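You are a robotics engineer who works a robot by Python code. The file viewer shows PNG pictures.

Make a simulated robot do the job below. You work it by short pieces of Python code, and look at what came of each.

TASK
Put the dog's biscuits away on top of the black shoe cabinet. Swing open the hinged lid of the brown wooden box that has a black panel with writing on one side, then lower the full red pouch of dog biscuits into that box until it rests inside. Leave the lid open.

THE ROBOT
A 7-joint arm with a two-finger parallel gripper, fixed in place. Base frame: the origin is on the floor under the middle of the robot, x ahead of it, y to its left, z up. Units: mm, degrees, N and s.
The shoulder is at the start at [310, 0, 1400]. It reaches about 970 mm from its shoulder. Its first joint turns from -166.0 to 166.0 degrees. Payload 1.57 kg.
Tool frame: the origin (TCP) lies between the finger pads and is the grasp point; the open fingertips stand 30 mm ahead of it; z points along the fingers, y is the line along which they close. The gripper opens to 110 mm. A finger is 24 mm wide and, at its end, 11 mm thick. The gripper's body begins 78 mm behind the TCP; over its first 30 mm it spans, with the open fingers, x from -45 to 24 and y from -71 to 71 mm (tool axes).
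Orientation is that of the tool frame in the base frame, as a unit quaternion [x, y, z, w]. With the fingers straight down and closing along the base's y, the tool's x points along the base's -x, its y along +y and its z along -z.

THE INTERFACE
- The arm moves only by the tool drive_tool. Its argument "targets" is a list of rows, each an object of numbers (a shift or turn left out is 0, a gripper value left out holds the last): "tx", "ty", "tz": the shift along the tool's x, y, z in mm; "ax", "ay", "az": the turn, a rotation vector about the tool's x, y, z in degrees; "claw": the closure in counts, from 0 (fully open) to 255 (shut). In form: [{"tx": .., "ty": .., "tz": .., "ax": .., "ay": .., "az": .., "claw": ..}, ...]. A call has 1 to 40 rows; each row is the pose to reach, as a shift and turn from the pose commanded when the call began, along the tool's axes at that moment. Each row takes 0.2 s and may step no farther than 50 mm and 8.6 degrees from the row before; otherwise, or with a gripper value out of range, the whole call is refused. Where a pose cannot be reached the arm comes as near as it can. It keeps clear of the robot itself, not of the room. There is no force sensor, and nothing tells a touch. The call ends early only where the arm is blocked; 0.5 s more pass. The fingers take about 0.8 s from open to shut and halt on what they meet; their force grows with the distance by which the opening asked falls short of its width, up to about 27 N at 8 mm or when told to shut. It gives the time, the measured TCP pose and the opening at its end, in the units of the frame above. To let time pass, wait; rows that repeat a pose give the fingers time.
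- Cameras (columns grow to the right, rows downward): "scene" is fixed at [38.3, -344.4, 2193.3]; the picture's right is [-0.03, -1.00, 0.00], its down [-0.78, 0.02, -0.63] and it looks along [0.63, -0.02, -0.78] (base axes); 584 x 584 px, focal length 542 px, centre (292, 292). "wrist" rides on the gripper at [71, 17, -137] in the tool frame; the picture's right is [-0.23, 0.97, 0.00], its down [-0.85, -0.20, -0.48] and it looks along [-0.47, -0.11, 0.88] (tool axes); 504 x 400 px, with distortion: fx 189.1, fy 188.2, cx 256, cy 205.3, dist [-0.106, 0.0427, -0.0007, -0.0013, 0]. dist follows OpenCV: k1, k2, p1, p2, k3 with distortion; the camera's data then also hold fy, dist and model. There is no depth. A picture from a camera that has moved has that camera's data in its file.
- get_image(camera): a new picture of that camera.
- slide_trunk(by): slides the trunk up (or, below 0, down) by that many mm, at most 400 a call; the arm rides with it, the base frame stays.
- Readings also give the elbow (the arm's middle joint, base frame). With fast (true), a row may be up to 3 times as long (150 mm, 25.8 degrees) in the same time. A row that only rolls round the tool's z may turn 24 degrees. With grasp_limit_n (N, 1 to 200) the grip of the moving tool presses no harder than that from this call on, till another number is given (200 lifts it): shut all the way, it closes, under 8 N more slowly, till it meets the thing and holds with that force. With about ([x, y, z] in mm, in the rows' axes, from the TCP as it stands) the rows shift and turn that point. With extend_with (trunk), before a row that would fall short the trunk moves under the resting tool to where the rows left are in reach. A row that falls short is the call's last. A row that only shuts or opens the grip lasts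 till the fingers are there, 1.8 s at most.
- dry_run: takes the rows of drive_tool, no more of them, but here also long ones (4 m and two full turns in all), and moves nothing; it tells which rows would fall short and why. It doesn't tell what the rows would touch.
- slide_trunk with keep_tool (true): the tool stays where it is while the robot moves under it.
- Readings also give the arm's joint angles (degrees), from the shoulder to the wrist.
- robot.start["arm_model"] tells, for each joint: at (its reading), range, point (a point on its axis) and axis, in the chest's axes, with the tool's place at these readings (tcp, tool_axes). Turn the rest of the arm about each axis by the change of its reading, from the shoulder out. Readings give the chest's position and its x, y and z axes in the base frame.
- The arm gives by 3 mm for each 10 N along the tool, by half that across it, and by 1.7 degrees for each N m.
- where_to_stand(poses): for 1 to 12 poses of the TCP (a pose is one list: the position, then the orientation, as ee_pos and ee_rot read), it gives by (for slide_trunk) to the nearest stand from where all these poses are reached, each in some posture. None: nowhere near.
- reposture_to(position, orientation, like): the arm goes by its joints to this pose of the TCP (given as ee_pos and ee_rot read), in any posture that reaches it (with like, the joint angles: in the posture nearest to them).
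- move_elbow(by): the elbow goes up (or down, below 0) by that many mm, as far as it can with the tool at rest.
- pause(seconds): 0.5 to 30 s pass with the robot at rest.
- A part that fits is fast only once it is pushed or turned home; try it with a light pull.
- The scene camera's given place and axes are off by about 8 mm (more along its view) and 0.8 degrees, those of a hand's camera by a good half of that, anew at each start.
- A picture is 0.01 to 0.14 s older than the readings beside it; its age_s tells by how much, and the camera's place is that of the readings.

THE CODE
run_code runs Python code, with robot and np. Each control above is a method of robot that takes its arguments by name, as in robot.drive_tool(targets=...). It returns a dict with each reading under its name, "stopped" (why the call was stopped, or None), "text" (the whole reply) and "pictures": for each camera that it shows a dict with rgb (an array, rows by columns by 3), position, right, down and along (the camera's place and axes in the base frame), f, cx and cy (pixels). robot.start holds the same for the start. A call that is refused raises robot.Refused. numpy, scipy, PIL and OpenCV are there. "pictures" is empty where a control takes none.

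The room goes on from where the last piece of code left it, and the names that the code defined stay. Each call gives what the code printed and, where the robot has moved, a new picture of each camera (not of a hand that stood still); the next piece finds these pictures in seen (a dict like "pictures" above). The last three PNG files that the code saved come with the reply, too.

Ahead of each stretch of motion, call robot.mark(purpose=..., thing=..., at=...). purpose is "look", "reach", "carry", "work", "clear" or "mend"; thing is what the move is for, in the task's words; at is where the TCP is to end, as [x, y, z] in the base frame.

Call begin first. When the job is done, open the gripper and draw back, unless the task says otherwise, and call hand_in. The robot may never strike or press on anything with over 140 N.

Request:
begin()

```text
The code runs in /workdir/runs/start0.
time_s: 0.0
ee_pos: [824.5, 129.2, 1355.2]
ee_rot: [0.0, 1.0, 0.001, 0.0]
grip_width: 109.9
joint angles: [25.9, 95.4, -64.7, 89.4, 95.6, -115.2, 66.0]
elbow: [666.4, -132.3, 1453.2]
trunk travel left (down, up): [-575.0, 35.0]
chest position: [311.8, 0.3, 1401.2]
chest axes: [[1.0, 0.0, -0.0008], [0.0, 1.0, -0.0001], [0.0008, 0.0001, 1.0]]
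at 0 s; pictures: scene, wrist
```

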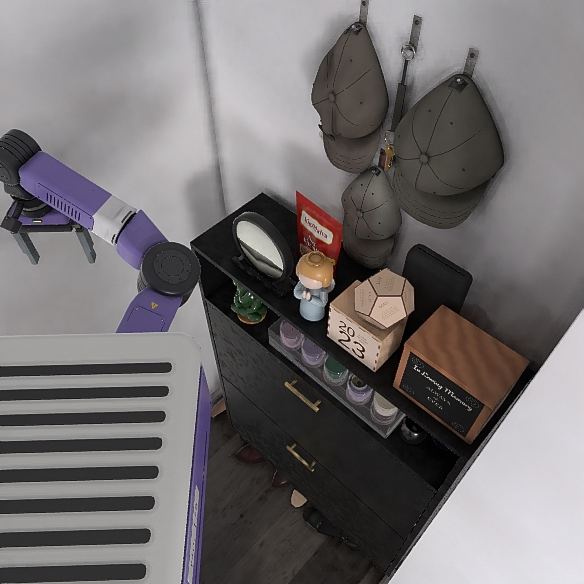

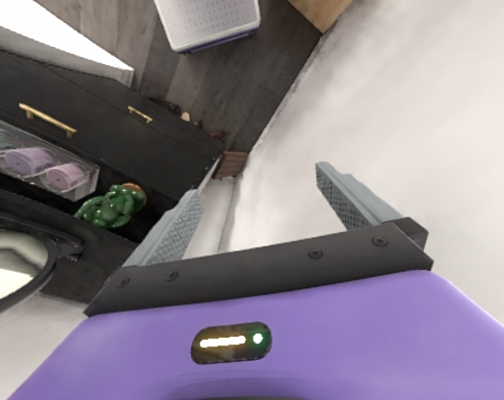

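```python
import numpy as np, cv2, json
from PIL import Image
s=robot.start
for k,v in s.items():
    if k!='pictures': print(k,':',v)
for c,p in s['pictures'].items():
    print(c,{k:v for k,v in p.items() if k!='rgb'})
sc=s['pictures']['scene']['rgb']
def crop(rgb,x0,y0,x1,y1,z,name):
    im=Image.fromarray(rgb[y0:y1,x0:x1]).resize(((x1-x0)*z,(y1-y0)*z),Image.BICUBIC); im.save(name)
crop(sc,180,160,400,400,5,'a.png')
crop(sc,360,230,560,480,5,'b.png')
crop(s['pictures']['wrist']['rgb'],0,0,504,400,2,'c.png')
```

```text
stopped : None
text : time_s: 0.0
ee_pos: [824.5, 129.2, 1355.2]
ee_rot: [0.0, 1.0, 0.001, 0.0]
grip_width: 109.9
joint angles: [25.9, 95.4, -64.7, 89.4, 95.6, -115.2, 66.0]
elbow: [666.4, -132.3, 1453.2]
trunk travel left (down, up): [-575.0, 35.0]
chest position: [311.8, 0.3, 1401.2]
chest axes: [[1.0, 0.0, -0.0008], [0.0, 1.0, -0.0001], [0.0008, 0.0001, 1.0]]
time_s : 0.0
ee_pos : [824.5, 129.2, 1355.2]
ee_rot : [0.0, 1.0, 0.001, 0.0]
grip_width : 109.9
joint angles : [25.9, 95.4, -64.7, 89.4, 95.6, -115.2, 66.0]
elbow : [666.4, -132.3, 1453.2]
trunk travel left (down, up) : [-575.0, 35.0]
chest position : [311.8, 0.3, 1401.2]
chest axes : [[1.0, 0.0, -0.0008], [0.0, 1.0, -0.0001], [0.0008, 0.0001, 1.0]]
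arm_model : {'at': [25.86, 95.37, -64.68, 89.4, 95.62, -115.17, 66.02], 'range': [[-164.0, 164.0], [-84.0, 124.0], [-147.0, 147.0], [2.0, 147.0], [-164.0, 164.0], [-115.0, 115.0], [-172.0, 172.0]], 'point': [[-1.1, -0.2, 101.0], [-1.1, -0.2, 1.0], [101.5, -49.9, 11.8], [354.4, -134.3, 53.2], [428.1, -61.6, 102.8], [512.6, 128.5, 201.1], [512.7, 128.6, 131.1]], 'axis': [[0.0008, 0.0001, -1.0], [-0.4362, -0.8999, -0.0004], [0.8958, -0.4343, 0.0943], [-0.2634, -0.348, 0.8997], [0.3672, 0.8263, 0.4271], [0.9136, -0.4067, 0.0013], [0.002, 0.0013, -1.0]], 'slides': [False, False, False, False, False, False, False], 'tcp': [513.1, 128.8, -41.9], 'tool_axes': [[-1.0, 0.0003, -0.002], [0.0003, 1.0, 0.0013], [0.002, 0.0013, -1.0]]}
scene {'position': array([  38.3, -344.4, 2193.3]), 'right': array([-0.0272, -0.9996,  0.    ]), 'down': array([-0.7791,  0.0212, -0.6266]), 'along': array([ 0.6263, -0.017 , -0.7794]), 'f': 542.2, 'cx': 292.0, 'cy': 292.0, 'age_s': 0.053}
wrist {'position': array([ 753. ,  144.6, 1491.2]), 'right': array([2.267e-01, 9.740e-01, 3.000e-04]), 'down': array([ 0.8554, -0.1992,  0.4781]), 'along': array([ 0.4657, -0.1081, -0.8783]), 'f': 189.1, 'cx': 256.0, 'cy': 205.3, 'fy': 188.2, 'dist': array([-0.106 ,  0.0427, -0.0007, -0.0013,  0.    ]), 'model': 'radial', 'age_s': 0.025}
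at 0 s; pictures: a.png, b.png, c.png
```

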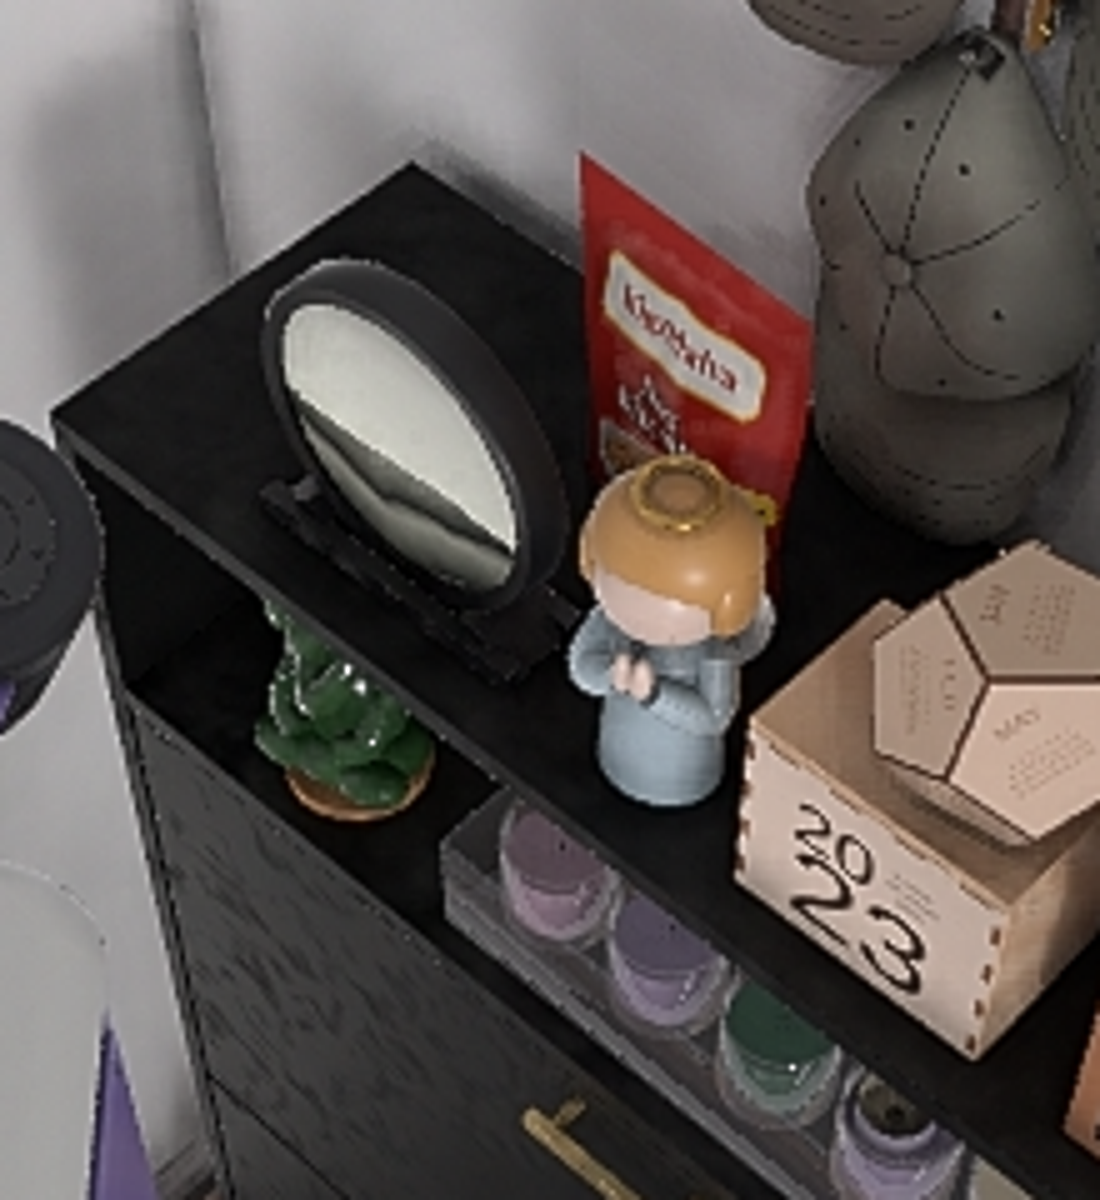

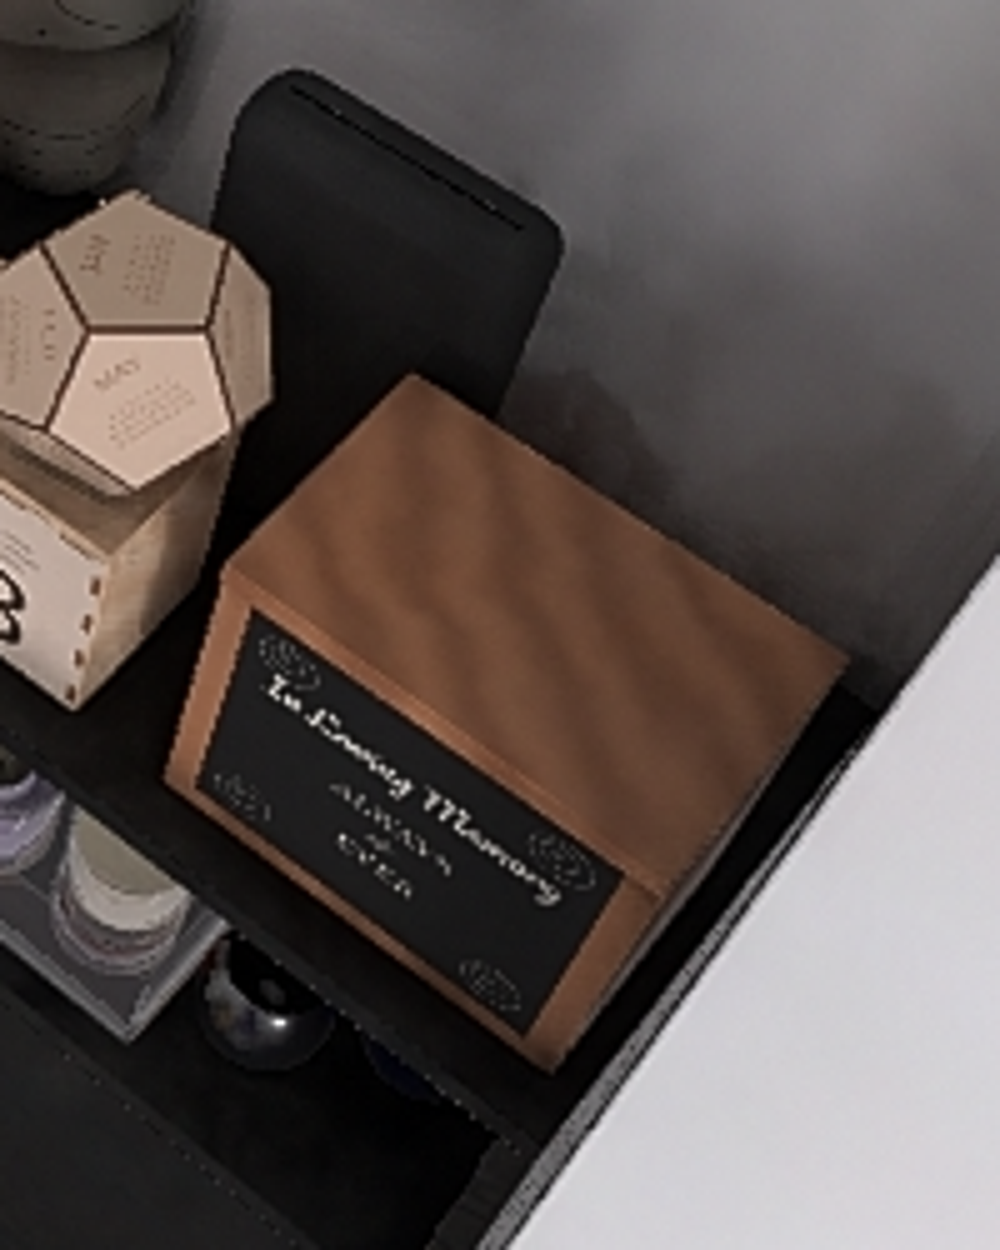

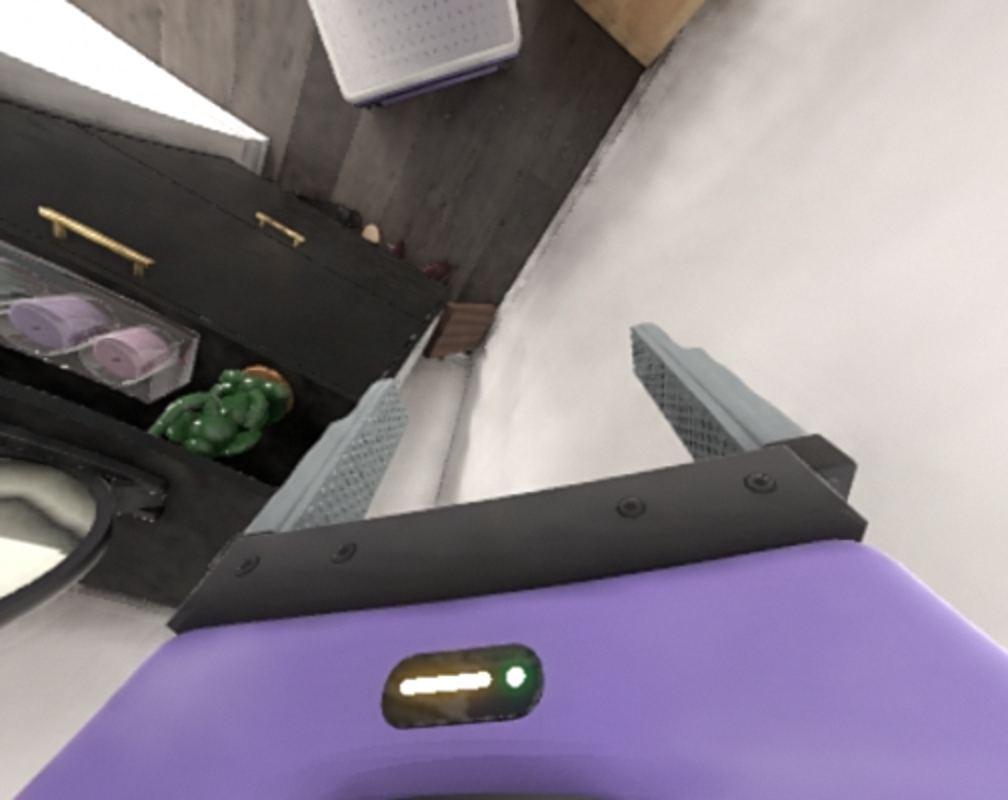

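```python
from scipy.spatial.transform import Rotation as Rot
from scipy.optimize import least_squares
np.set_printoptions(precision=1,suppress=True)
def camR(p): return np.array([p['right'],p['down'],p['along']]).T
def Kmat(p): return np.array([[p['f'],0,p['cx']],[0,p.get('fy',p['f']),p['cy']],[0,0,1.]])
def ray(p,u,v):
    if 'dist' in p:
        n=cv2.undistortPointsIter(np.array([[[u,v]]],float),Kmat(p),np.array(p['dist'],float),None,None,(3,100,1e-9))[0,0]
    else: n=[(u-p['cx'])/p['f'],(v-p['cy'])/p['f']]
    d=camR(p)@np.array([n[0],n[1],1.]); return np.array(p['position'],float),d/np.linalg.norm(d)
def proj(p,X):
    X=np.atleast_2d(np.array(X,float)); c=(X-p['position'])@np.linalg.inv(camR(p)).T
    uv,_=cv2.projectPoints(c,np.zeros(3),np.zeros(3),Kmat(p),np.array(p.get('dist',np.zeros(5)),float))
    return uv[:,0]
def atz(p,u,v,z):
    o,d=ray(p,u,v); return o+d*(z-o[2])/d[2]
def tri(obs):
    A=np.zeros((3,3));b=np.zeros(3);rs=[]
    for p,u,v in obs:
        o,d=ray(p,u,v);M=np.eye(3)-np.outer(d,d);A+=M;b+=M@o;rs.append((o,M))
    X=np.linalg.solve(A,b);return X,[round(float(np.linalg.norm(M@(X-o))),1) for o,M in rs]
S0=s['pictures']['scene'];W0=s['pictures']['wrist']
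def crop(rgb,x0,y0,x1,y1,z,name,gamma=1.0,grid=None):
    a=rgb[y0:y1,x0:x1].astype(float)/255
    a=(a**gamma*255).astype(np.uint8)
    im=cv2.resize(a,None,fx=z,fy=z,interpolation=cv2.INTER_CUBIC)
    if grid:
        for x in range((x0//grid+1)*grid,x1,grid):
            X=int((x-x0+.5)*z);cv2.line(im,(X,0),(X,8),(255,255,0),1);cv2.putText(im,str(x),(X-12,22),0,0.4,(255,255,0),1)
        for y in range((y0//grid+1)*grid,y1,grid):
            Y=int((y-y0+.5)*z);cv2.line(im,(0,Y),(8,Y),(255,255,0),1);cv2.putText(im,str(y),(10,Y+4),0,0.4,(255,255,0),1)
    Image.fromarray(im).save(name)
crop(W0['rgb'],0,60,260,340,4,'a.png',0.5,20)
crop(sc,170,170,450,560,3,'b.png',0.5,20)
crop(sc,380,230,584,584,4,'c.png',0.5,20)
```

```text
at 0 s; pictures: a.png, b.png, c.png
```

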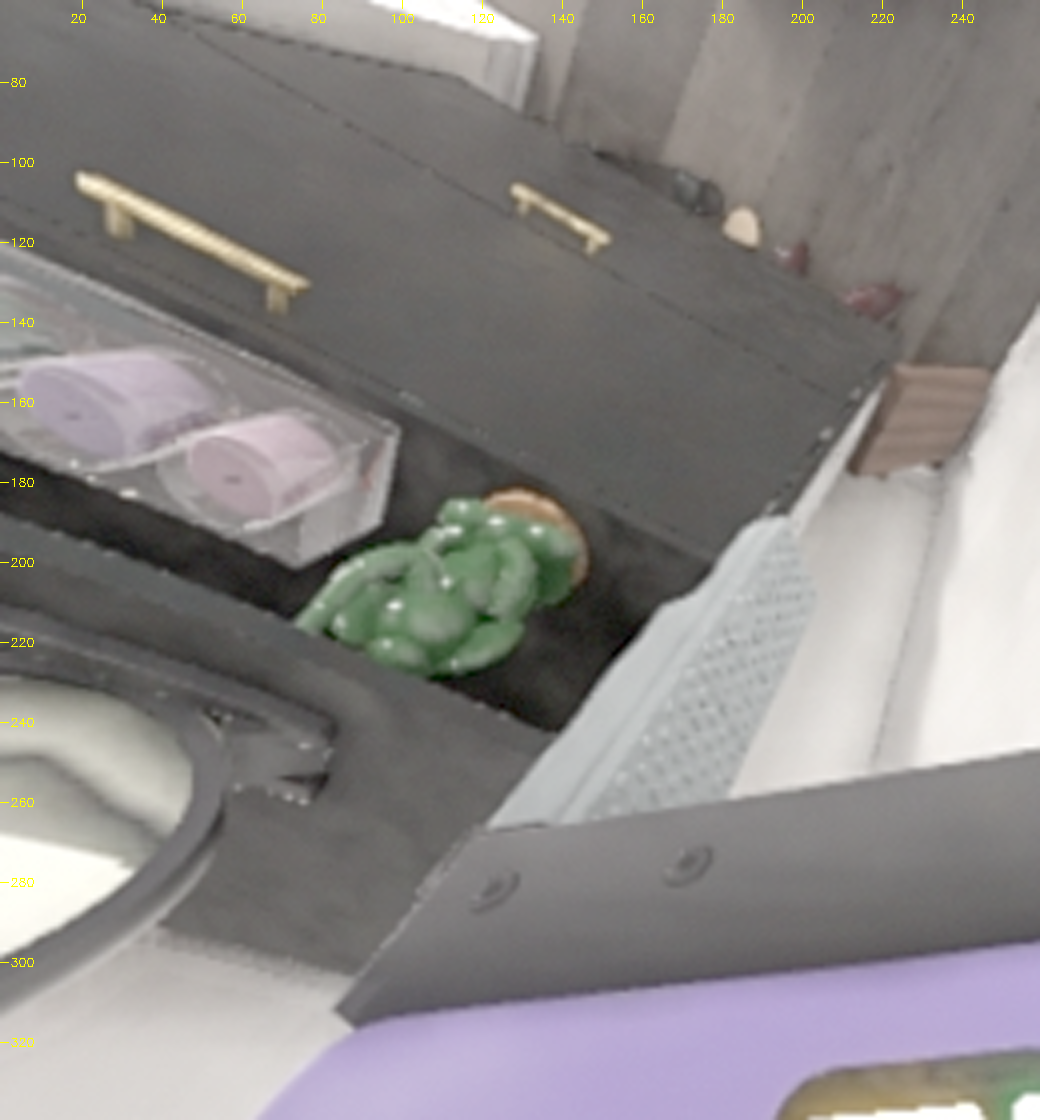

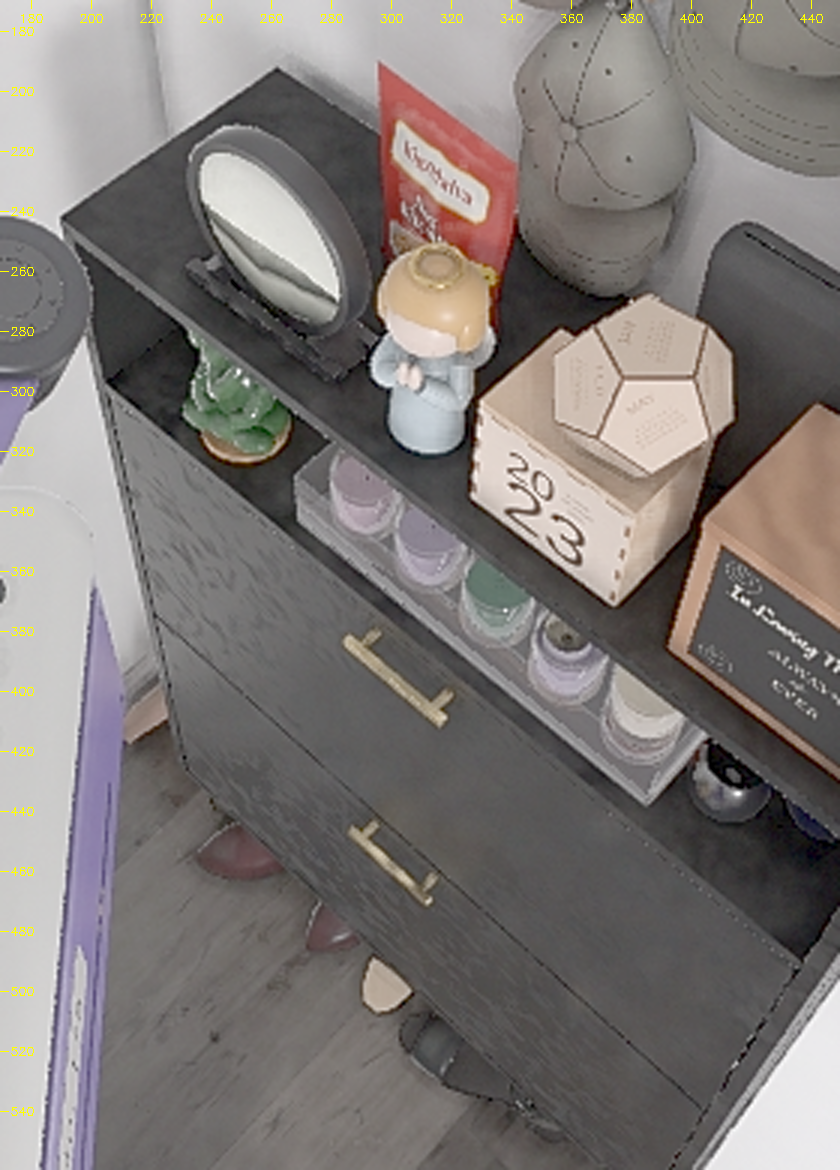

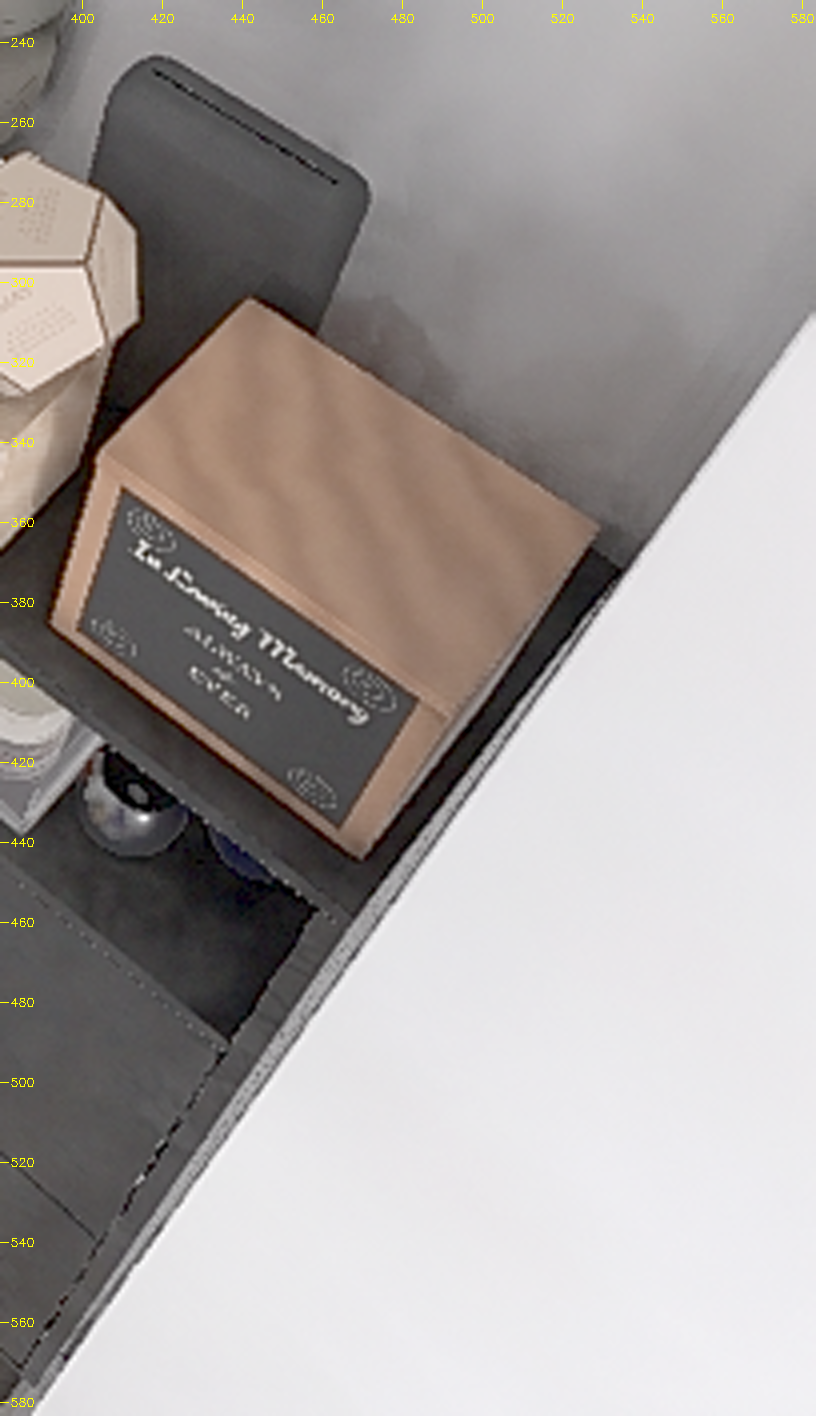

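```python
pairs={'h1L':((285,382.7),(76,130.7)),'h1R':((317.3,410),(19,104)),'h2L':((286.5,446),(151.3,119)),'h2R':((313,470),(127.5,106.8)),
'candle1':((292,329),(58,179)),'candle2':((314,345.5),(18,163)),'mirrorfoot':((232,258.5),(82,240)),'shoe':((297,498),(185,116))}
for k,(a,b) in pairs.items(): print(k,*tri([(S0,*a),(W0,*b)]))
for z in (1100,1130,1160,1190):
    print(z,'FL',atz(S0,190.5,241.7,z),'BL',atz(S0,262,192.3,z),'FR',atz(S0,465,458,z),'BR',atz(S0,535,372,z))
    print('   wrist front edge',atz(W0,0,185,z),atz(W0,135,238,z),'back',atz(W0,40,291,z),atz(W0,87,302,z))
```

```text
h1L [ 703.2 -338.5  987.3] [12.4, 12.4]
h1R [ 626.2 -416.   991.8] [10.3, 10.3]
h2L [ 702.6 -335.3  593.2] [15.9, 15.9]
h2R [ 627.6 -414.6  593. ] [13.4, 13.4]
candle1 [ 797.8 -361.4 1087.4] [10.2, 10.2]
candle2 [ 746.5 -412.7 1089.7] [10.2, 10.2]
mirrorfoot [ 898.5 -224.1 1237. ] [10.9, 10.9]
shoe [ 712.7 -367.7   68.6] [20.3, 20.3]
1100 FL [1104.9  -89.5 1100. ] BL [1307.5 -287.8 1100. ] FR [ 465.  -715.3 1100. ] BR [ 664.2 -923.6 1100. ]
   wrist front edge [ 775.  -466.1 1100. ] [ 985.1 -246.8 1100. ] back [1118.7 -688.3 1100. ] [1210.5 -583.6 1100. ]
1130 FL [1075.7  -96.5 1130. ] BL [1272.7 -289.3 1130. ] FR [ 453.3 -705.1 1130. ] BR [ 647.1 -907.7 1130. ]
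   wrist front edge [ 773.3 -419.3 1130. ] [ 967.3 -216.8 1130. ] back [1090.6 -624.4 1130. ] [1175.4 -527.7 1130. ]
1160 FL [1046.4 -103.5 1160. ] BL [1237.9 -290.9 1160. ] FR [ 441.6 -694.9 1160. ] BR [ 629.9 -891.8 1160. ]
   wrist front edge [ 771.7 -372.5 1160. ] [ 949.5 -186.8 1160. ] back [1062.6 -560.6 1160. ] [1140.3 -471.9 1160. ]
1190 FL [1017.1 -110.5 1190. ] BL [1203.1 -292.4 1190. ] FR [ 429.9 -684.7 1190. ] BR [ 612.7 -875.9 1190. ]
   wrist front edge [ 770.  -325.6 1190. ] [ 931.7 -156.8 1190. ] back [1034.5 -496.7 1190. ] [1105.2 -416.  1190. ]
at 0 s; pictures: none, as the robot has not moved
```

```python
print(proj(S0,[[824.5-8,129.2+55,1325],[824.5+8,129.2+55,1325],[824.5-8,129.2-55,1325],[824.5+8,129.2-55,1325]]))
crop(sc,0,180,130,290,8,'a.png',0.8,10)
def vert(p,base,u,v):
    o,d=ray(p,u,v); t=((base[:2]-o[:2])@d[:2])/(d[:2]@d[:2]); X=o+t*d; return X
for z in (1200,1220,1240):
    print('z',z)
    bl=atz(S0,391.7,385,z);br=atz(S0,470,444.3,z);print(bl,br,np.linalg.norm(bl-br))
    tl=vert(S0,bl,404,343);tr=vert(S0,br,493,407);print(tl,tr)
    h=(tl[2]+tr[2])/2
    c=[atz(S0,*q,h) for q in [(404,343),(493,407),(529.3,361),(442,304)]];print(np.array(c),[round(np.linalg.norm(c[i]-c[i-1])) for i in range(4)])
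    print('FL',atz(S0,190.5,241.7,z),'BL',atz(S0,262,192.3,z),'FR',atz(S0,465,458,z),'BR',atz(S0,535,372,z))
    print('   wrist front edge',atz(W0,0,185,z),atz(W0,135,238,z),'back',atz(W0,40,291,z),atz(W0,87,302,z))
crop(sc,385,290,545,450,7,'b.png',0.7,10)
crop(sc,280,180,380,330,8,'c.png',0.6,10)
```

```text
[[ 34.1 268. ]
 [ 36.1 262.4]
 [ 86.  267. ]
 [ 87.6 261.4]]
z 1200
[ 584.5 -565.2 1200. ] [ 452.6 -697.1 1200. ] 186.4490506374115
[ 584.4 -565.4 1356.9] [ 453.  -696.6 1354.4]
[[ 585.2 -565.7 1355.7]
 [ 452.4 -696.1 1355.7]
 [ 540.7 -784.9 1355.7]
 [ 673.5 -653.9 1355.7]] [125, 186, 125, 187]
FL [1007.4 -112.8 1200. ] BL [1191.5 -292.9 1200. ] FR [ 426.  -681.3 1200. ] BR [ 607.  -870.6 1200. ]
   wrist front edge [ 769.4 -310.  1200. ] [ 925.8 -146.8 1200. ] back [1025.2 -475.4 1200. ] [1093.5 -397.4 1200. ]
z 1220
[ 573.5 -560.8 1220. ] [ 444.3 -690.  1220. ] 182.69491692881564
[ 573.4 -560.9 1373.8] [ 444.6 -689.6 1371.3]
[[ 574.2 -561.2 1372.5]
 [ 444.  -689.  1372.5]
 [ 530.5 -776.  1372.5]
 [ 660.7 -647.6 1372.5]] [122, 182, 123, 183]
FL [ 987.8 -117.5 1220. ] BL [1168.2 -294.  1220. ] FR [ 418.2 -674.6 1220. ] BR [ 595.5 -860.  1220. ]
   wrist front edge [ 768.3 -278.8 1220. ] [ 913.9 -126.7 1220. ] back [1006.5 -432.8 1220. ] [1070.1 -360.2 1220. ]
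z 1240
[ 562.5 -556.3 1240. ] [ 435.9 -682.9 1240. ] 178.9407832202198
[ 562.4 -556.5 1390.6] [ 436.3 -682.5 1388.2]
[[ 563.2 -556.8 1389.4]
 [ 435.7 -682.  1389.4]
 [ 520.4 -767.1 1389.4]
 [ 647.9 -641.4 1389.4]] [120, 179, 120, 179]
FL [ 968.3 -122.1 1240. ] BL [1145. -295. 1240.] FR [ 410.4 -667.8 1240. ] BR [ 584.1 -849.4 1240. ]
   wrist front edge [ 767.2 -247.6 1240. ] [ 902.  -106.7 1240. ] back [ 987.8 -390.2 1240. ] [1046.7 -323.  1240. ]
at 0 s; pictures: a.png, b.png, c.png
```

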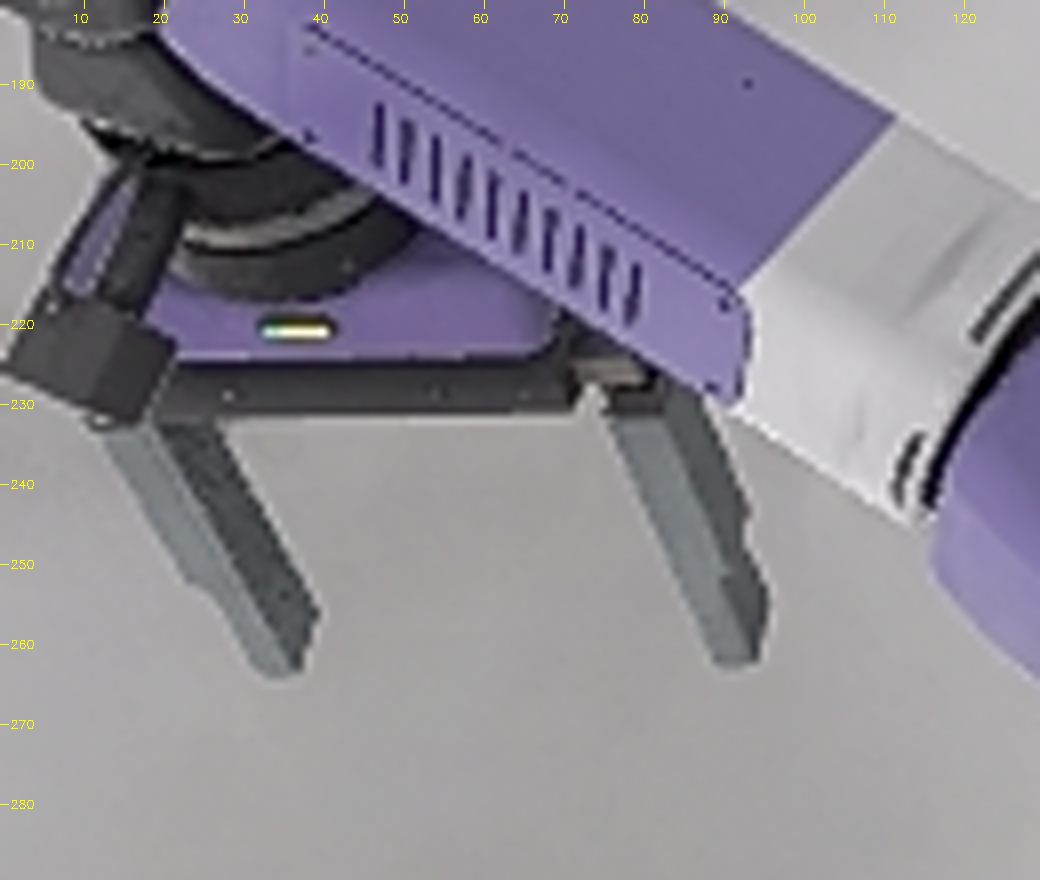

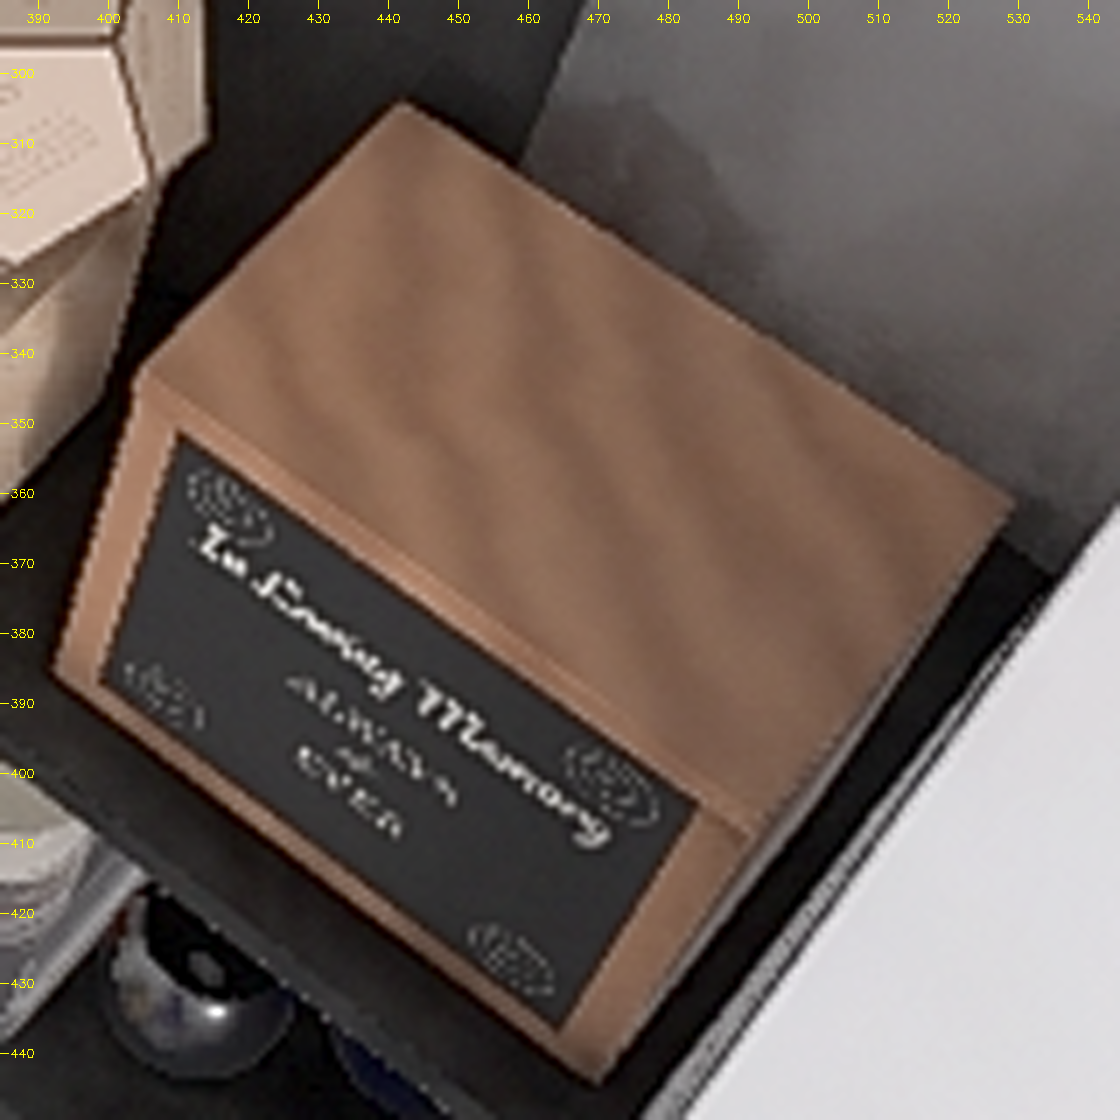

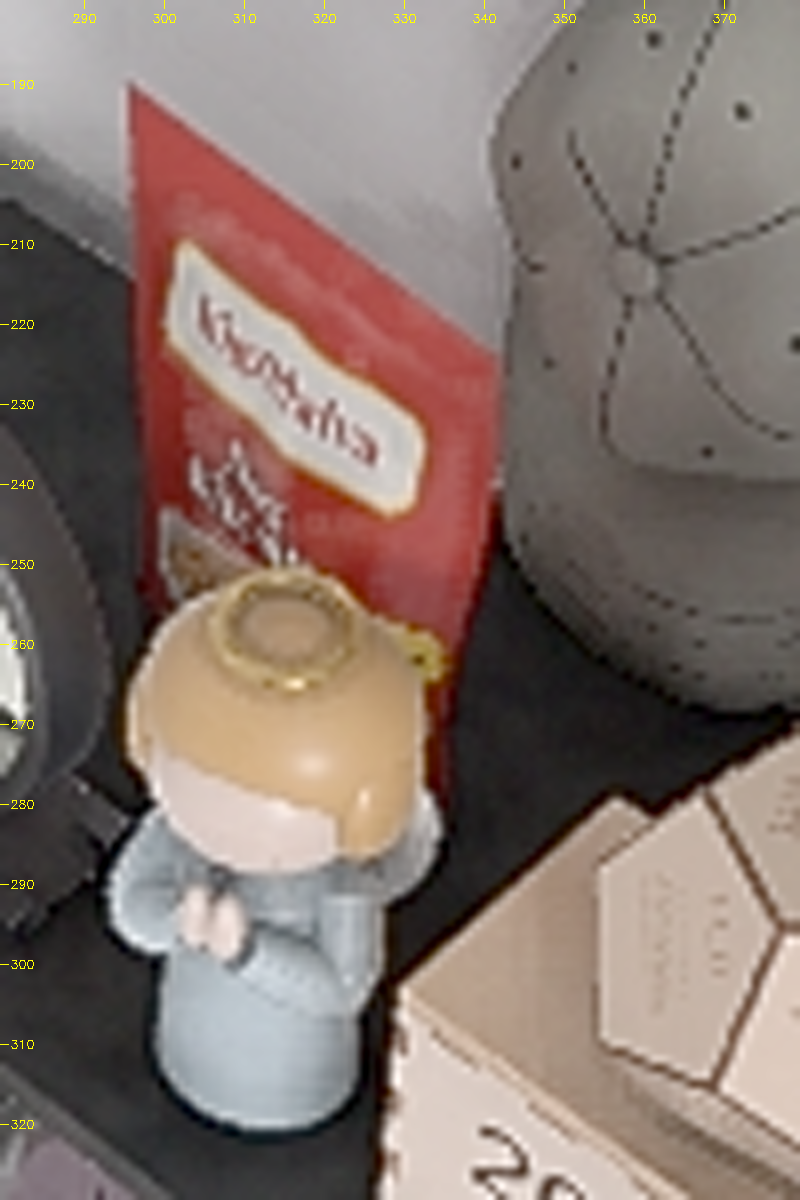

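```python
crop(W0['rgb'],0,0,300,130,4,'a.png',1.6,20)
for q in [(133,69),(130,87),(127,66),(173,52),(259,27),(322,33),(249,152)]: print(q,atz(W0,*q,0))
for q in [(387,584),(584,308),(470,467)]:
    o,d=ray(S0,*q);print(q,np.degrees(np.arctan2(d[1],d[0])),atz(S0,*q,1220),atz(S0,*q,0))
for q in [(0,0),(15,0),(92,60),(133,69),(0,27),(30,35),(60,50),(90,62),(127,73),(0,50),(113,78)]:
    o,d=ray(W0,*q);print(q,np.degrees(np.arctan2(d[1],d[0])),atz(W0,*q,0))
z=1220
pb=atz(S0,297.5,256,z);print('pouch bottom left',pb,vert(S0,pb,296,190))
for h in (1380,1400,1420): print(h,atz(S0,296,190,h),atz(S0,342,224,h))
fb=atz(S0,312,311,z);print('figurine',fb,vert(S0,fb,315,258))
c1=atz(S0,326.5,335,z);c2=atz(S0,375,371,z);print('cal',c1,c2,vert(S0,c1,330,303),vert(S0,c2,380,341))
```

```text
(133, 69) [ 333.7 -606.6    0. ]
(130, 87) [ 422.4 -681.8    0. ]
(127, 66) [ 309.5 -637.1   -0. ]
(173, 52) [ 313.9 -304.4    0. ]
(259, 27) [321.6 266.1   0. ]
(322, 33) [436.3 645.    0. ]
(249, 152) [1066.2   16.     0. ]
(387, 584) -41.82496883629212 [ 214.3 -501.9 1220. ] [ 434.9 -699.3    0. ]
(584, 308) -43.2989592810755 [  756.4 -1021.1  1220. ] [ 1656.5 -1869.2     0. ]
(470, 467) -42.75639129133208 [ 401.1 -679.8 1220. ] [  855.9 -1100.3     0. ]
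(0, 0) -121.88550558923652 [  -29.8 -1113.7     0. ]
(15, 0) -123.25176160264141 [  -25.4 -1042.7     0. ]
(92, 60) -117.82434890246655 [ 232.2 -842.1    0. ]
(133, 69) -119.16894419051638 [ 333.7 -606.6    0. ]
(0, 27) -117.36064766620923 [   44.8 -1224.      0. ]
(30, 35) -118.2100365978215 [   82.9 -1104.6    -0. ]
(60, 50) -117.53119069554562 [ 157.2 -998.3    0. ]
(90, 62) -117.07843047381407 [ 238.5 -861.8    0. ]
(127, 73) -116.98901575862315 [ 344.1 -658.4   -0. ]
(0, 50) -113.30624260746107 [  118.8 -1327.6     0. ]
(113, 78) -113.9925644786631 [ 346.8 -768.1    0. ]
pouch bottom left [ 932.4 -382.1 1220. ] [ 932.6 -377.2 1427.7]
1380 [ 988.2 -379.3 1380. ] [ 875.6 -474.2 1380. ]
1400 [ 964.9 -378.4 1400. ] [ 855. -471. 1400.]
1420 [ 941.5 -377.6 1420. ] [ 834.4 -467.8 1420. ]
figurine [ 764.6 -408.9 1220. ] [ 764.5 -409.8 1395.9]
cal [ 699.  -437.1 1220. ] [ 606.9 -531.  1220. ] [ 698.8 -438.4 1333.7] [ 608.  -527.6 1329.7]
at 0 s; pictures: a.png
```

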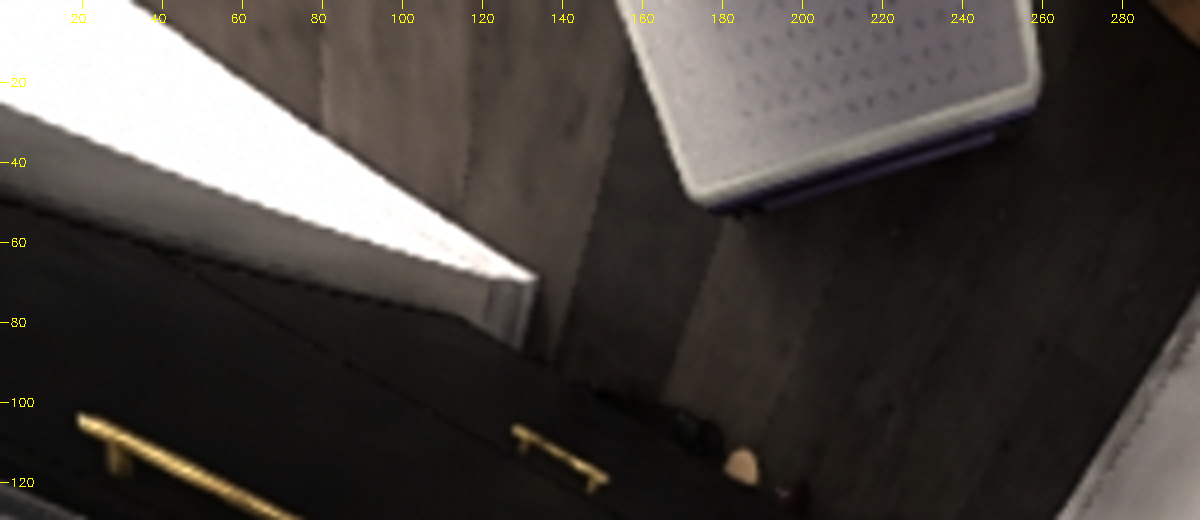

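```python
AM=s['arm_model']
CH0=np.array(s['chest position'])
def fk(q,chest=CH0):
    R=np.eye(3);t=np.zeros(3);pts=[]
    for i in range(7):
        p=np.array(AM['point'][i]);ax=np.array(AM['axis'][i]);ax=ax/np.linalg.norm(ax)
        pts.append(R@p+t+chest)
        Ri=Rot.from_rotvec(ax*np.radians(q[i]-AM['at'][i])).as_matrix()
        t=t+R@(p-Ri@p);R=R@Ri
    return R@np.array(AM['tcp'])+t+chest, R@np.array(AM['tool_axes']).T, np.array(pts)
th=np.radians(-45.5)
Bv=np.array([np.cos(th),np.sin(th),0]);Av=np.cross(Bv,[0,0,1]);Zv=np.array([0,0,1.])
C=np.array([Av,Bv,Zv]).T   # cabinet -> base
toC=lambda X:np.array(X,float)@C
toB=lambda X:np.array(X,float)@C.T
print(Av,Bv,toC(s['ee_pos']),toC(fk(s['joint angles'])[2]))
def atb(p,u,v,b):
    o,d=ray(p,u,v);o=toC(o);d=toC(d);return o+d*(b-o[1])/d[1]
def ata(p,u,v,a):
    o,d=ray(p,u,v);o=toC(o);d=toC(d);return o+d*(a-o[0])/d[0]
for n,q,b in [('capL hook',(362,22),1015),('capL button',(331,96),920),('capL brim',(350,172),990),('capS hook',(376,172),1015),('capS button',(359,213),930),('capS brim',(372,268),990),('capR hook',(462,80),1015),('capR button',(424,158),900),('capR brim',(442,229),990),('capR right',(504,150),990),('black L',(417,245),990),('black R',(470,276),990)]:
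    print(n,atb(S0,*q,b))
def Rlid(pitch,yaw=0):
    # fingers toward +b, pitched down by pitch, camera on top
    R=np.array([[0,0,1],[1,0,0],[0,1,0]],float).T
    return C@Rot.from_euler('z',yaw,degrees=True).as_matrix()@Rot.from_euler('x',-pitch,degrees=True).as_matrix()@R
cur={'p':np.array(s['ee_pos']),'R':Rot.from_quat(s['ee_rot']).as_matrix(),'q':s['joint angles'],'chest':CH0}
def rows_from(poses,p0=None,R0=None):
    p0=cur['p'] if p0 is None else p0;R0=cur['R'] if R0 is None else R0
    out=[]
    for P in poses:
        t=R0.T@(P[0]-p0);r=np.degrees(Rot.from_matrix(R0.T@P[1]).as_rotvec())
        d=dict(tx=t[0],ty=t[1],tz=t[2],ax=r[0],ay=r[1],az=r[2])
        if len(P)>2 and P[2] is not None:d['claw']=P[2]
        out.append({k:float(v) for k,v in d.items()})
    return out
for pit in (0,20):
    r=robot.dry_run(targets=rows_from([(toB([60,700,1400]),Rlid(pit))]));print(r)
```

```text
[-0.7 -0.7  0. ] [ 0.7 -0.7  0. ] [-678.6  485.7 1355.2] [[-221.7  217.7 1502.2]
 [-221.7  217.7 1402.2]
 [-259.9  325.1 1413.1]
 [-381.   562.6 1454.6]
 [-484.5  562.5 1504.2]
 [-678.1  486.2 1602.4]
 [-678.2  486.3 1532.4]]
capL hook [-339.2 1015.  1770.2]
capL button [-318.1  920.  1684.7]
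capL brim [-313.4  990.  1485.5]
capS hook [-267.6 1015.  1496.6]
capS button [-237.2  930.  1461.9]
capS brim [-223.3  990.  1260.7]
capR hook [-137.5 1015.  1746.5]
capR button [-111.1  900.  1676.8]
capR brim [ -88.3  990.  1477.5]
capR right [ -29.3  990.  1685.5]
black L [-129.3  990.  1404.7]
black R [  -7.1  990.  1408.3]
{'stopped': None, 'text': "would fall short: row 1 (row 1: the arm would meet the robot's body; short by 539.0 mm and 104.0 degrees; another posture of the arm reaches the last pose; with extend_with the robot looks for a place from which the rows are in reach)", 'would fall short': "row 1 (row 1: the arm would meet the robot's body; short by 539.0 mm and 104.0 degrees; another posture of the arm reaches the last pose; with extend_with the robot looks for a place from which the rows are in reach)", 'pictures': {}}
{'stopped': None, 'text': "would fall short: row 1 (row 1: the arm would meet the robot's body; short by 472.0 mm and 87.0 degrees; another posture of the arm reaches the last pose; with extend_with the robot looks for a place from which the rows are in reach)", 'would fall short': "row 1 (row 1: the arm would meet the robot's body; short by 472.0 mm and 87.0 degrees; another posture of the arm reaches the last pose; with extend_with the robot looks for a place from which the rows are in reach)", 'pictures': {}}
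at 0 s; pictures: scene, wrist
```

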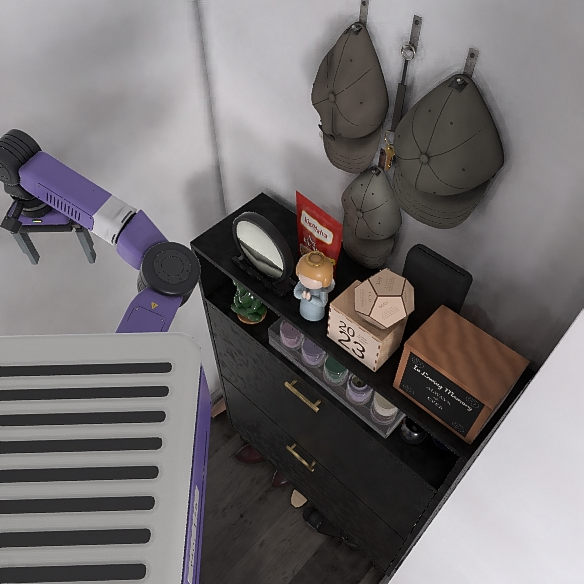

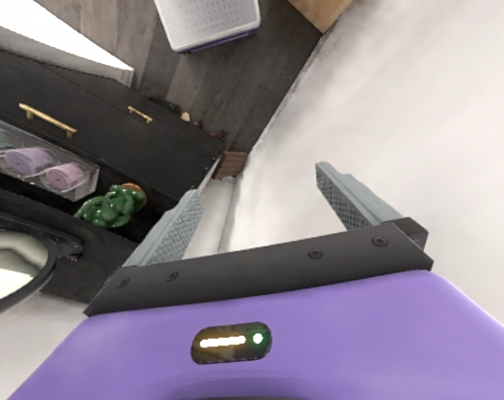

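```python
LIM=np.array(AM['range'])
def ik(p,R,q0,chest=CH0,elbow=None,w=1e-3):
    q0=np.clip(np.array(q0,float),LIM[:,0]+1e-3,LIM[:,1]-1e-3)
    def f(q):
        P,Rm,pts=fk(q,chest)
        e=[P-p,np.degrees(Rot.from_matrix(Rm@R.T).as_rotvec())*4,(q-q0)*w]
        if elbow is not None:e.append((pts[3]-elbow)*0.01)
        return np.concatenate(e)
    r=least_squares(f,q0,bounds=(LIM[:,0],LIM[:,1]),max_nfev=60)
    return r.x,np.linalg.norm(r.fun[:6])
rng=np.random.default_rng(0)
def sols(p,R,n=40,chest=CH0):
    out=[]
    for i in range(n):
        q,e=ik(p,R,rng.uniform(LIM[:,0],LIM[:,1]),chest)
        if e<1:out.append(q)
    out.sort(key=lambda q:(np.sign(q[5]),np.sign(q[1]),q[2]))
    for q in out: print(np.round(q).astype(int),'elbowB',np.round(fk(q,chest)[2][3]),'elbowC',np.round(toC(fk(q,chest)[2][3])))
    return out
for z in (1500,1600,1700,1800): print(z,atz(S0,195,337,z),atz(S0,184,584,z),atz(S0,0,337,z))
o=sols(toB([60,770,1370]),Rlid(0))
```

```text
1500 [ 510.7 -208.  1500. ] [ 170.  -224.3 1500. ] [ 518.9   91.8 1500. ]
1600 [ 442.6 -227.7 1600. ] [ 151.  -241.6 1600. ] [ 449.5   28.9 1600. ]
1700 [ 374.4 -247.3 1700. ] [ 132.  -258.9 1700. ] [ 380.2  -34.  1700. ]
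1800 [ 306.3 -267.  1800. ] [ 113.  -276.2 1800. ] [ 310.9  -96.9 1800. ]
[-119  -34 -147  122   42  -81  148] elbowB [ 410. -221. 1105.] elbowC [-137.  445. 1105.]
[ -44  -52  115  122   43  -39 -164] elbowB [ 111. -238. 1177.] elbowC [  88.  248. 1177.]
[-65 -34 147 121  48 -57 172] elbowB [ 229. -228. 1105.] elbowC [  -4.  323. 1105.]
[ 140  107 -108  122  -37  -33  -42] elbowB [  53. -265. 1504.] elbowC [ 148.  226. 1504.]
[143  89 -95 122 -12 -24 -80] elbowB [  27. -258. 1395.] elbowC [ 161.  203. 1395.]
[ 132   46  -58  122   46  -44 -172] elbowB [ 142. -235. 1151.] elbowC [  63.  267. 1151.]
[ 132   46  -58  122   46  -44 -172] elbowB [ 142. -235. 1151.] elbowC [  63.  267. 1151.]
[114  34 -32 122  48 -58 172] elbowB [ 232. -228. 1104.] elbowC [  -6.  325. 1104.]
[114  34 -32 122  48 -58 172] elbowB [ 232. -228. 1104.] elbowC [  -6.  325. 1104.]
[102  31 -17 122  47 -64 166] elbowB [ 274. -225. 1094.] elbowC [ -38.  353. 1094.]
[ 92  30  -5 122  46 -68 162] elbowB [ 307. -224. 1091.] elbowC [ -62.  375. 1091.]
[ 82  30   7 122  45 -72 158] elbowB [ 337. -223. 1091.] elbowC [ -84.  395. 1091.]
[ 73  31  18 122  44 -75 154] elbowB [ 366. -222. 1094.] elbowC [-106.  415. 1094.]
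[ 66  33  27 122  43 -78 150] elbowB [ 390. -221. 1099.] elbowC [-123.  431. 1099.]
[ 59  35  35 122  41 -82 147] elbowB [ 416. -221. 1107.] elbowC [-142.  449. 1107.]
[ 57  36  39 122  41 -83 145] elbowB [ 428. -221. 1112.] elbowC [-150.  458. 1112.]
[ 56  37  40 122  40 -84 144] elbowB [ 433. -221. 1113.] elbowC [-154.  461. 1113.]
[ 40  50  63 122  32 -95 129] elbowB [ 520. -222. 1170.] elbowC [-216.  523. 1170.]
[ 39  52  65 122  31 -96 127] elbowB [ 530. -222. 1180.] elbowC [-223.  530. 1180.]
[ 37  56  69 122  28 -98 123] elbowB [ 546. -223. 1198.] elbowC [-233.  542. 1198.]
[-132  -42 -129  122 -143   88  -42] elbowB [ 471. -221. 1133.] elbowC [-181.  488. 1133.]
[ -39  -63  104  122 -146   31   34] elbowB [  66. -244. 1236.] elbowC [ 124.  220. 1236.]
[ -43  -53  113  122 -138   38   18] elbowB [ 102. -239. 1186.] elbowC [  94.  242. 1186.]
[143  92 -96 122 164  25 105] elbowB [  28. -259. 1409.] elbowC [ 161.  204. 1409.]
[ 137   53  -66  122 -138   38   18] elbowB [ 105. -239. 1184.] elbowC [  93.  244. 1184.]
[  72   31   20  122 -136   76  -27] elbowB [ 371. -222. 1095.] elbowC [-109.  418. 1095.]
[  63   34   31  122 -138   80  -31] elbowB [ 402. -221. 1103.] elbowC [-132.  440. 1103.]
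[  58   36   37  122 -139   82  -34] elbowB [ 423. -221. 1110.] elbowC [-147.  454. 1110.]
[  56   36   39  122 -139   83  -35] elbowB [ 429. -221. 1112.] elbowC [-151.  458. 1112.]
[  36   58   71  122 -153   99  -59] elbowB [ 554. -223. 1208.] elbowC [-239.  548. 1208.]
[  38  112  112  122  162  105 -121] elbowB [ 572. -248. 1533.] elbowC [-235.  578. 1533.]
[  41  118  118  122  158  102 -127] elbowB [ 552. -251. 1564.] elbowC [-217.  566. 1564.]
[  44  123  123  122  154  100 -133] elbowB [ 528. -254. 1591.] elbowC [-198.  551. 1591.]
at 0 s; pictures: none, as the robot has not moved
```

```python
def Rside(pitch,yaw=0,roll=0):
    # fingers toward +b pitched down, camera on the left (x=-a), closing axis upright
    R=np.array([[-1,0,0],[0,0,1],[0,1,0]],float).T
    return C@Rot.from_euler('z',yaw,degrees=True).as_matrix()@Rot.from_euler('x',-pitch,degrees=True).as_matrix()@R@Rot.from_euler('z',roll,degrees=True).as_matrix()
def jpath(q0,q1,n=8,chest=CH0):
    for t in np.linspace(0,1,n+1):
        q=np.array(q0)*(1-t)+np.array(q1)*t
        P,R,pts=fk(q,chest)
        print(round(t,2),'tcp',toC(P).round(),'z',np.round(toC(R[:,2])*100),'x',np.round(toC(R[:,0])*100),'wristC',toC(pts[5]).round(),'wristB',pts[5].round(),'elbB',pts[3].round())
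q0=np.array(s['joint angles'])
qg,e=ik(toB([60,730,1400]),Rside(12),[100,35,-15,120,46,-68,75]);print(qg,e)
jpath(q0,qg)
for path in ([(toB([-450,650,1430]),Rside(45,0))],[(toB([-450,650,1430]),Rside(45,0)),(toB([-200,700,1450]),Rside(35,0)),(toB([60,730,1400]),Rside(12,0))],
  [(toB([-450,700,1430]),Rside(45,0)),(toB([-200,720,1480]),Rside(50,0)),(toB([60,730,1420]),Rside(40,0))]):
    print(robot.dry_run(targets=rows_from(path))['text'])
```

```text
[103.5  40.6 -14.5 126.   47.8 -85.5  85.8] 9.058756983231598e-06
0.0 tcp [-679.  487. 1359.] z [  -0.    0. -100.] x [ 71. -70.  -0.] wristC [-678.  486. 1602.] wristB [ 824.  129. 1602.] elbB [ 666. -134. 1455.]
0.12 tcp [-651.  551. 1351.] z [-18.  -2. -98.] x [ 56. -82.  -8.] wristC [-608.  557. 1591.] wristB [ 824.   29. 1591.] elbB [ 640. -196. 1413.]
0.25 tcp [-608.  618. 1352.] z [-36.   1. -93.] x [ 35. -92. -15.] wristC [-522.  615. 1579.] wristB [ 803.  -73. 1579.] elbB [ 600. -250. 1370.]
0.38 tcp [-547.  685. 1359.] z [-51.  12. -85.] x [  9. -98. -20.] wristC [-422.  655. 1566.] wristB [ 760. -171. 1566.] elbB [ 548. -292. 1328.]
0.5 tcp [-462.  744. 1371.] z [-61.  29. -74.] x [-20. -96. -22.] wristC [-314.  673. 1550.] wristB [ 696. -260. 1550.] elbB [ 489. -319. 1286.]
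0.62 tcp [-353.  789. 1384.] z [-61.  51. -60.] x [-50. -84. -20.] wristC [-204.  665. 1531.] wristB [ 612. -331. 1531.] elbB [ 425. -331. 1246.]
0.75 tcp [-224.  807. 1395.] z [-51.  73. -46.] x [-76. -63. -16.] wristC [-100.  631. 1507.] wristB [ 513. -380. 1507.] elbB [ 362. -326. 1207.]
0.88 tcp [ -81.  790. 1401.] z [-30.  90. -33.] x [-94. -34.  -9.] wristC [  -9.  572. 1480.] wristB [ 407. -401. 1480.] elbB [ 304. -305. 1170.]
1.0 tcp [  60.  730. 1400.] z [ -0.  98. -21.] x [-100.   -0.   -0.] wristC [  60.  492. 1451.] wristB [ 302. -393. 1451.] elbB [ 256. -271. 1136.]
would fall short: row 1 (row 1: joint 6, 7 at its end (1 is at the shoulder); short by 34.0 mm and 16.0 degrees; another posture of the arm reaches the last pose; with extend_with the robot looks for a place from which the rows are in reach)
would fall short: row 1, 2 (row 1: joint 6, 7 at its end (1 is at the shoulder); short by 34.0 mm and 16.0 degrees; another posture of the arm reaches the last pose; with extend_with the robot looks for a place from which the rows are in reach)
would fall short: row 1 (row 1: joint 6, 7 at its end (1 is at the shoulder); short by 11.0 mm and 5.0 degrees; another posture of the arm reaches the last pose; with extend_with the robot looks for a place from which the rows are in reach)
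at 0 s; pictures: scene, wrist
```

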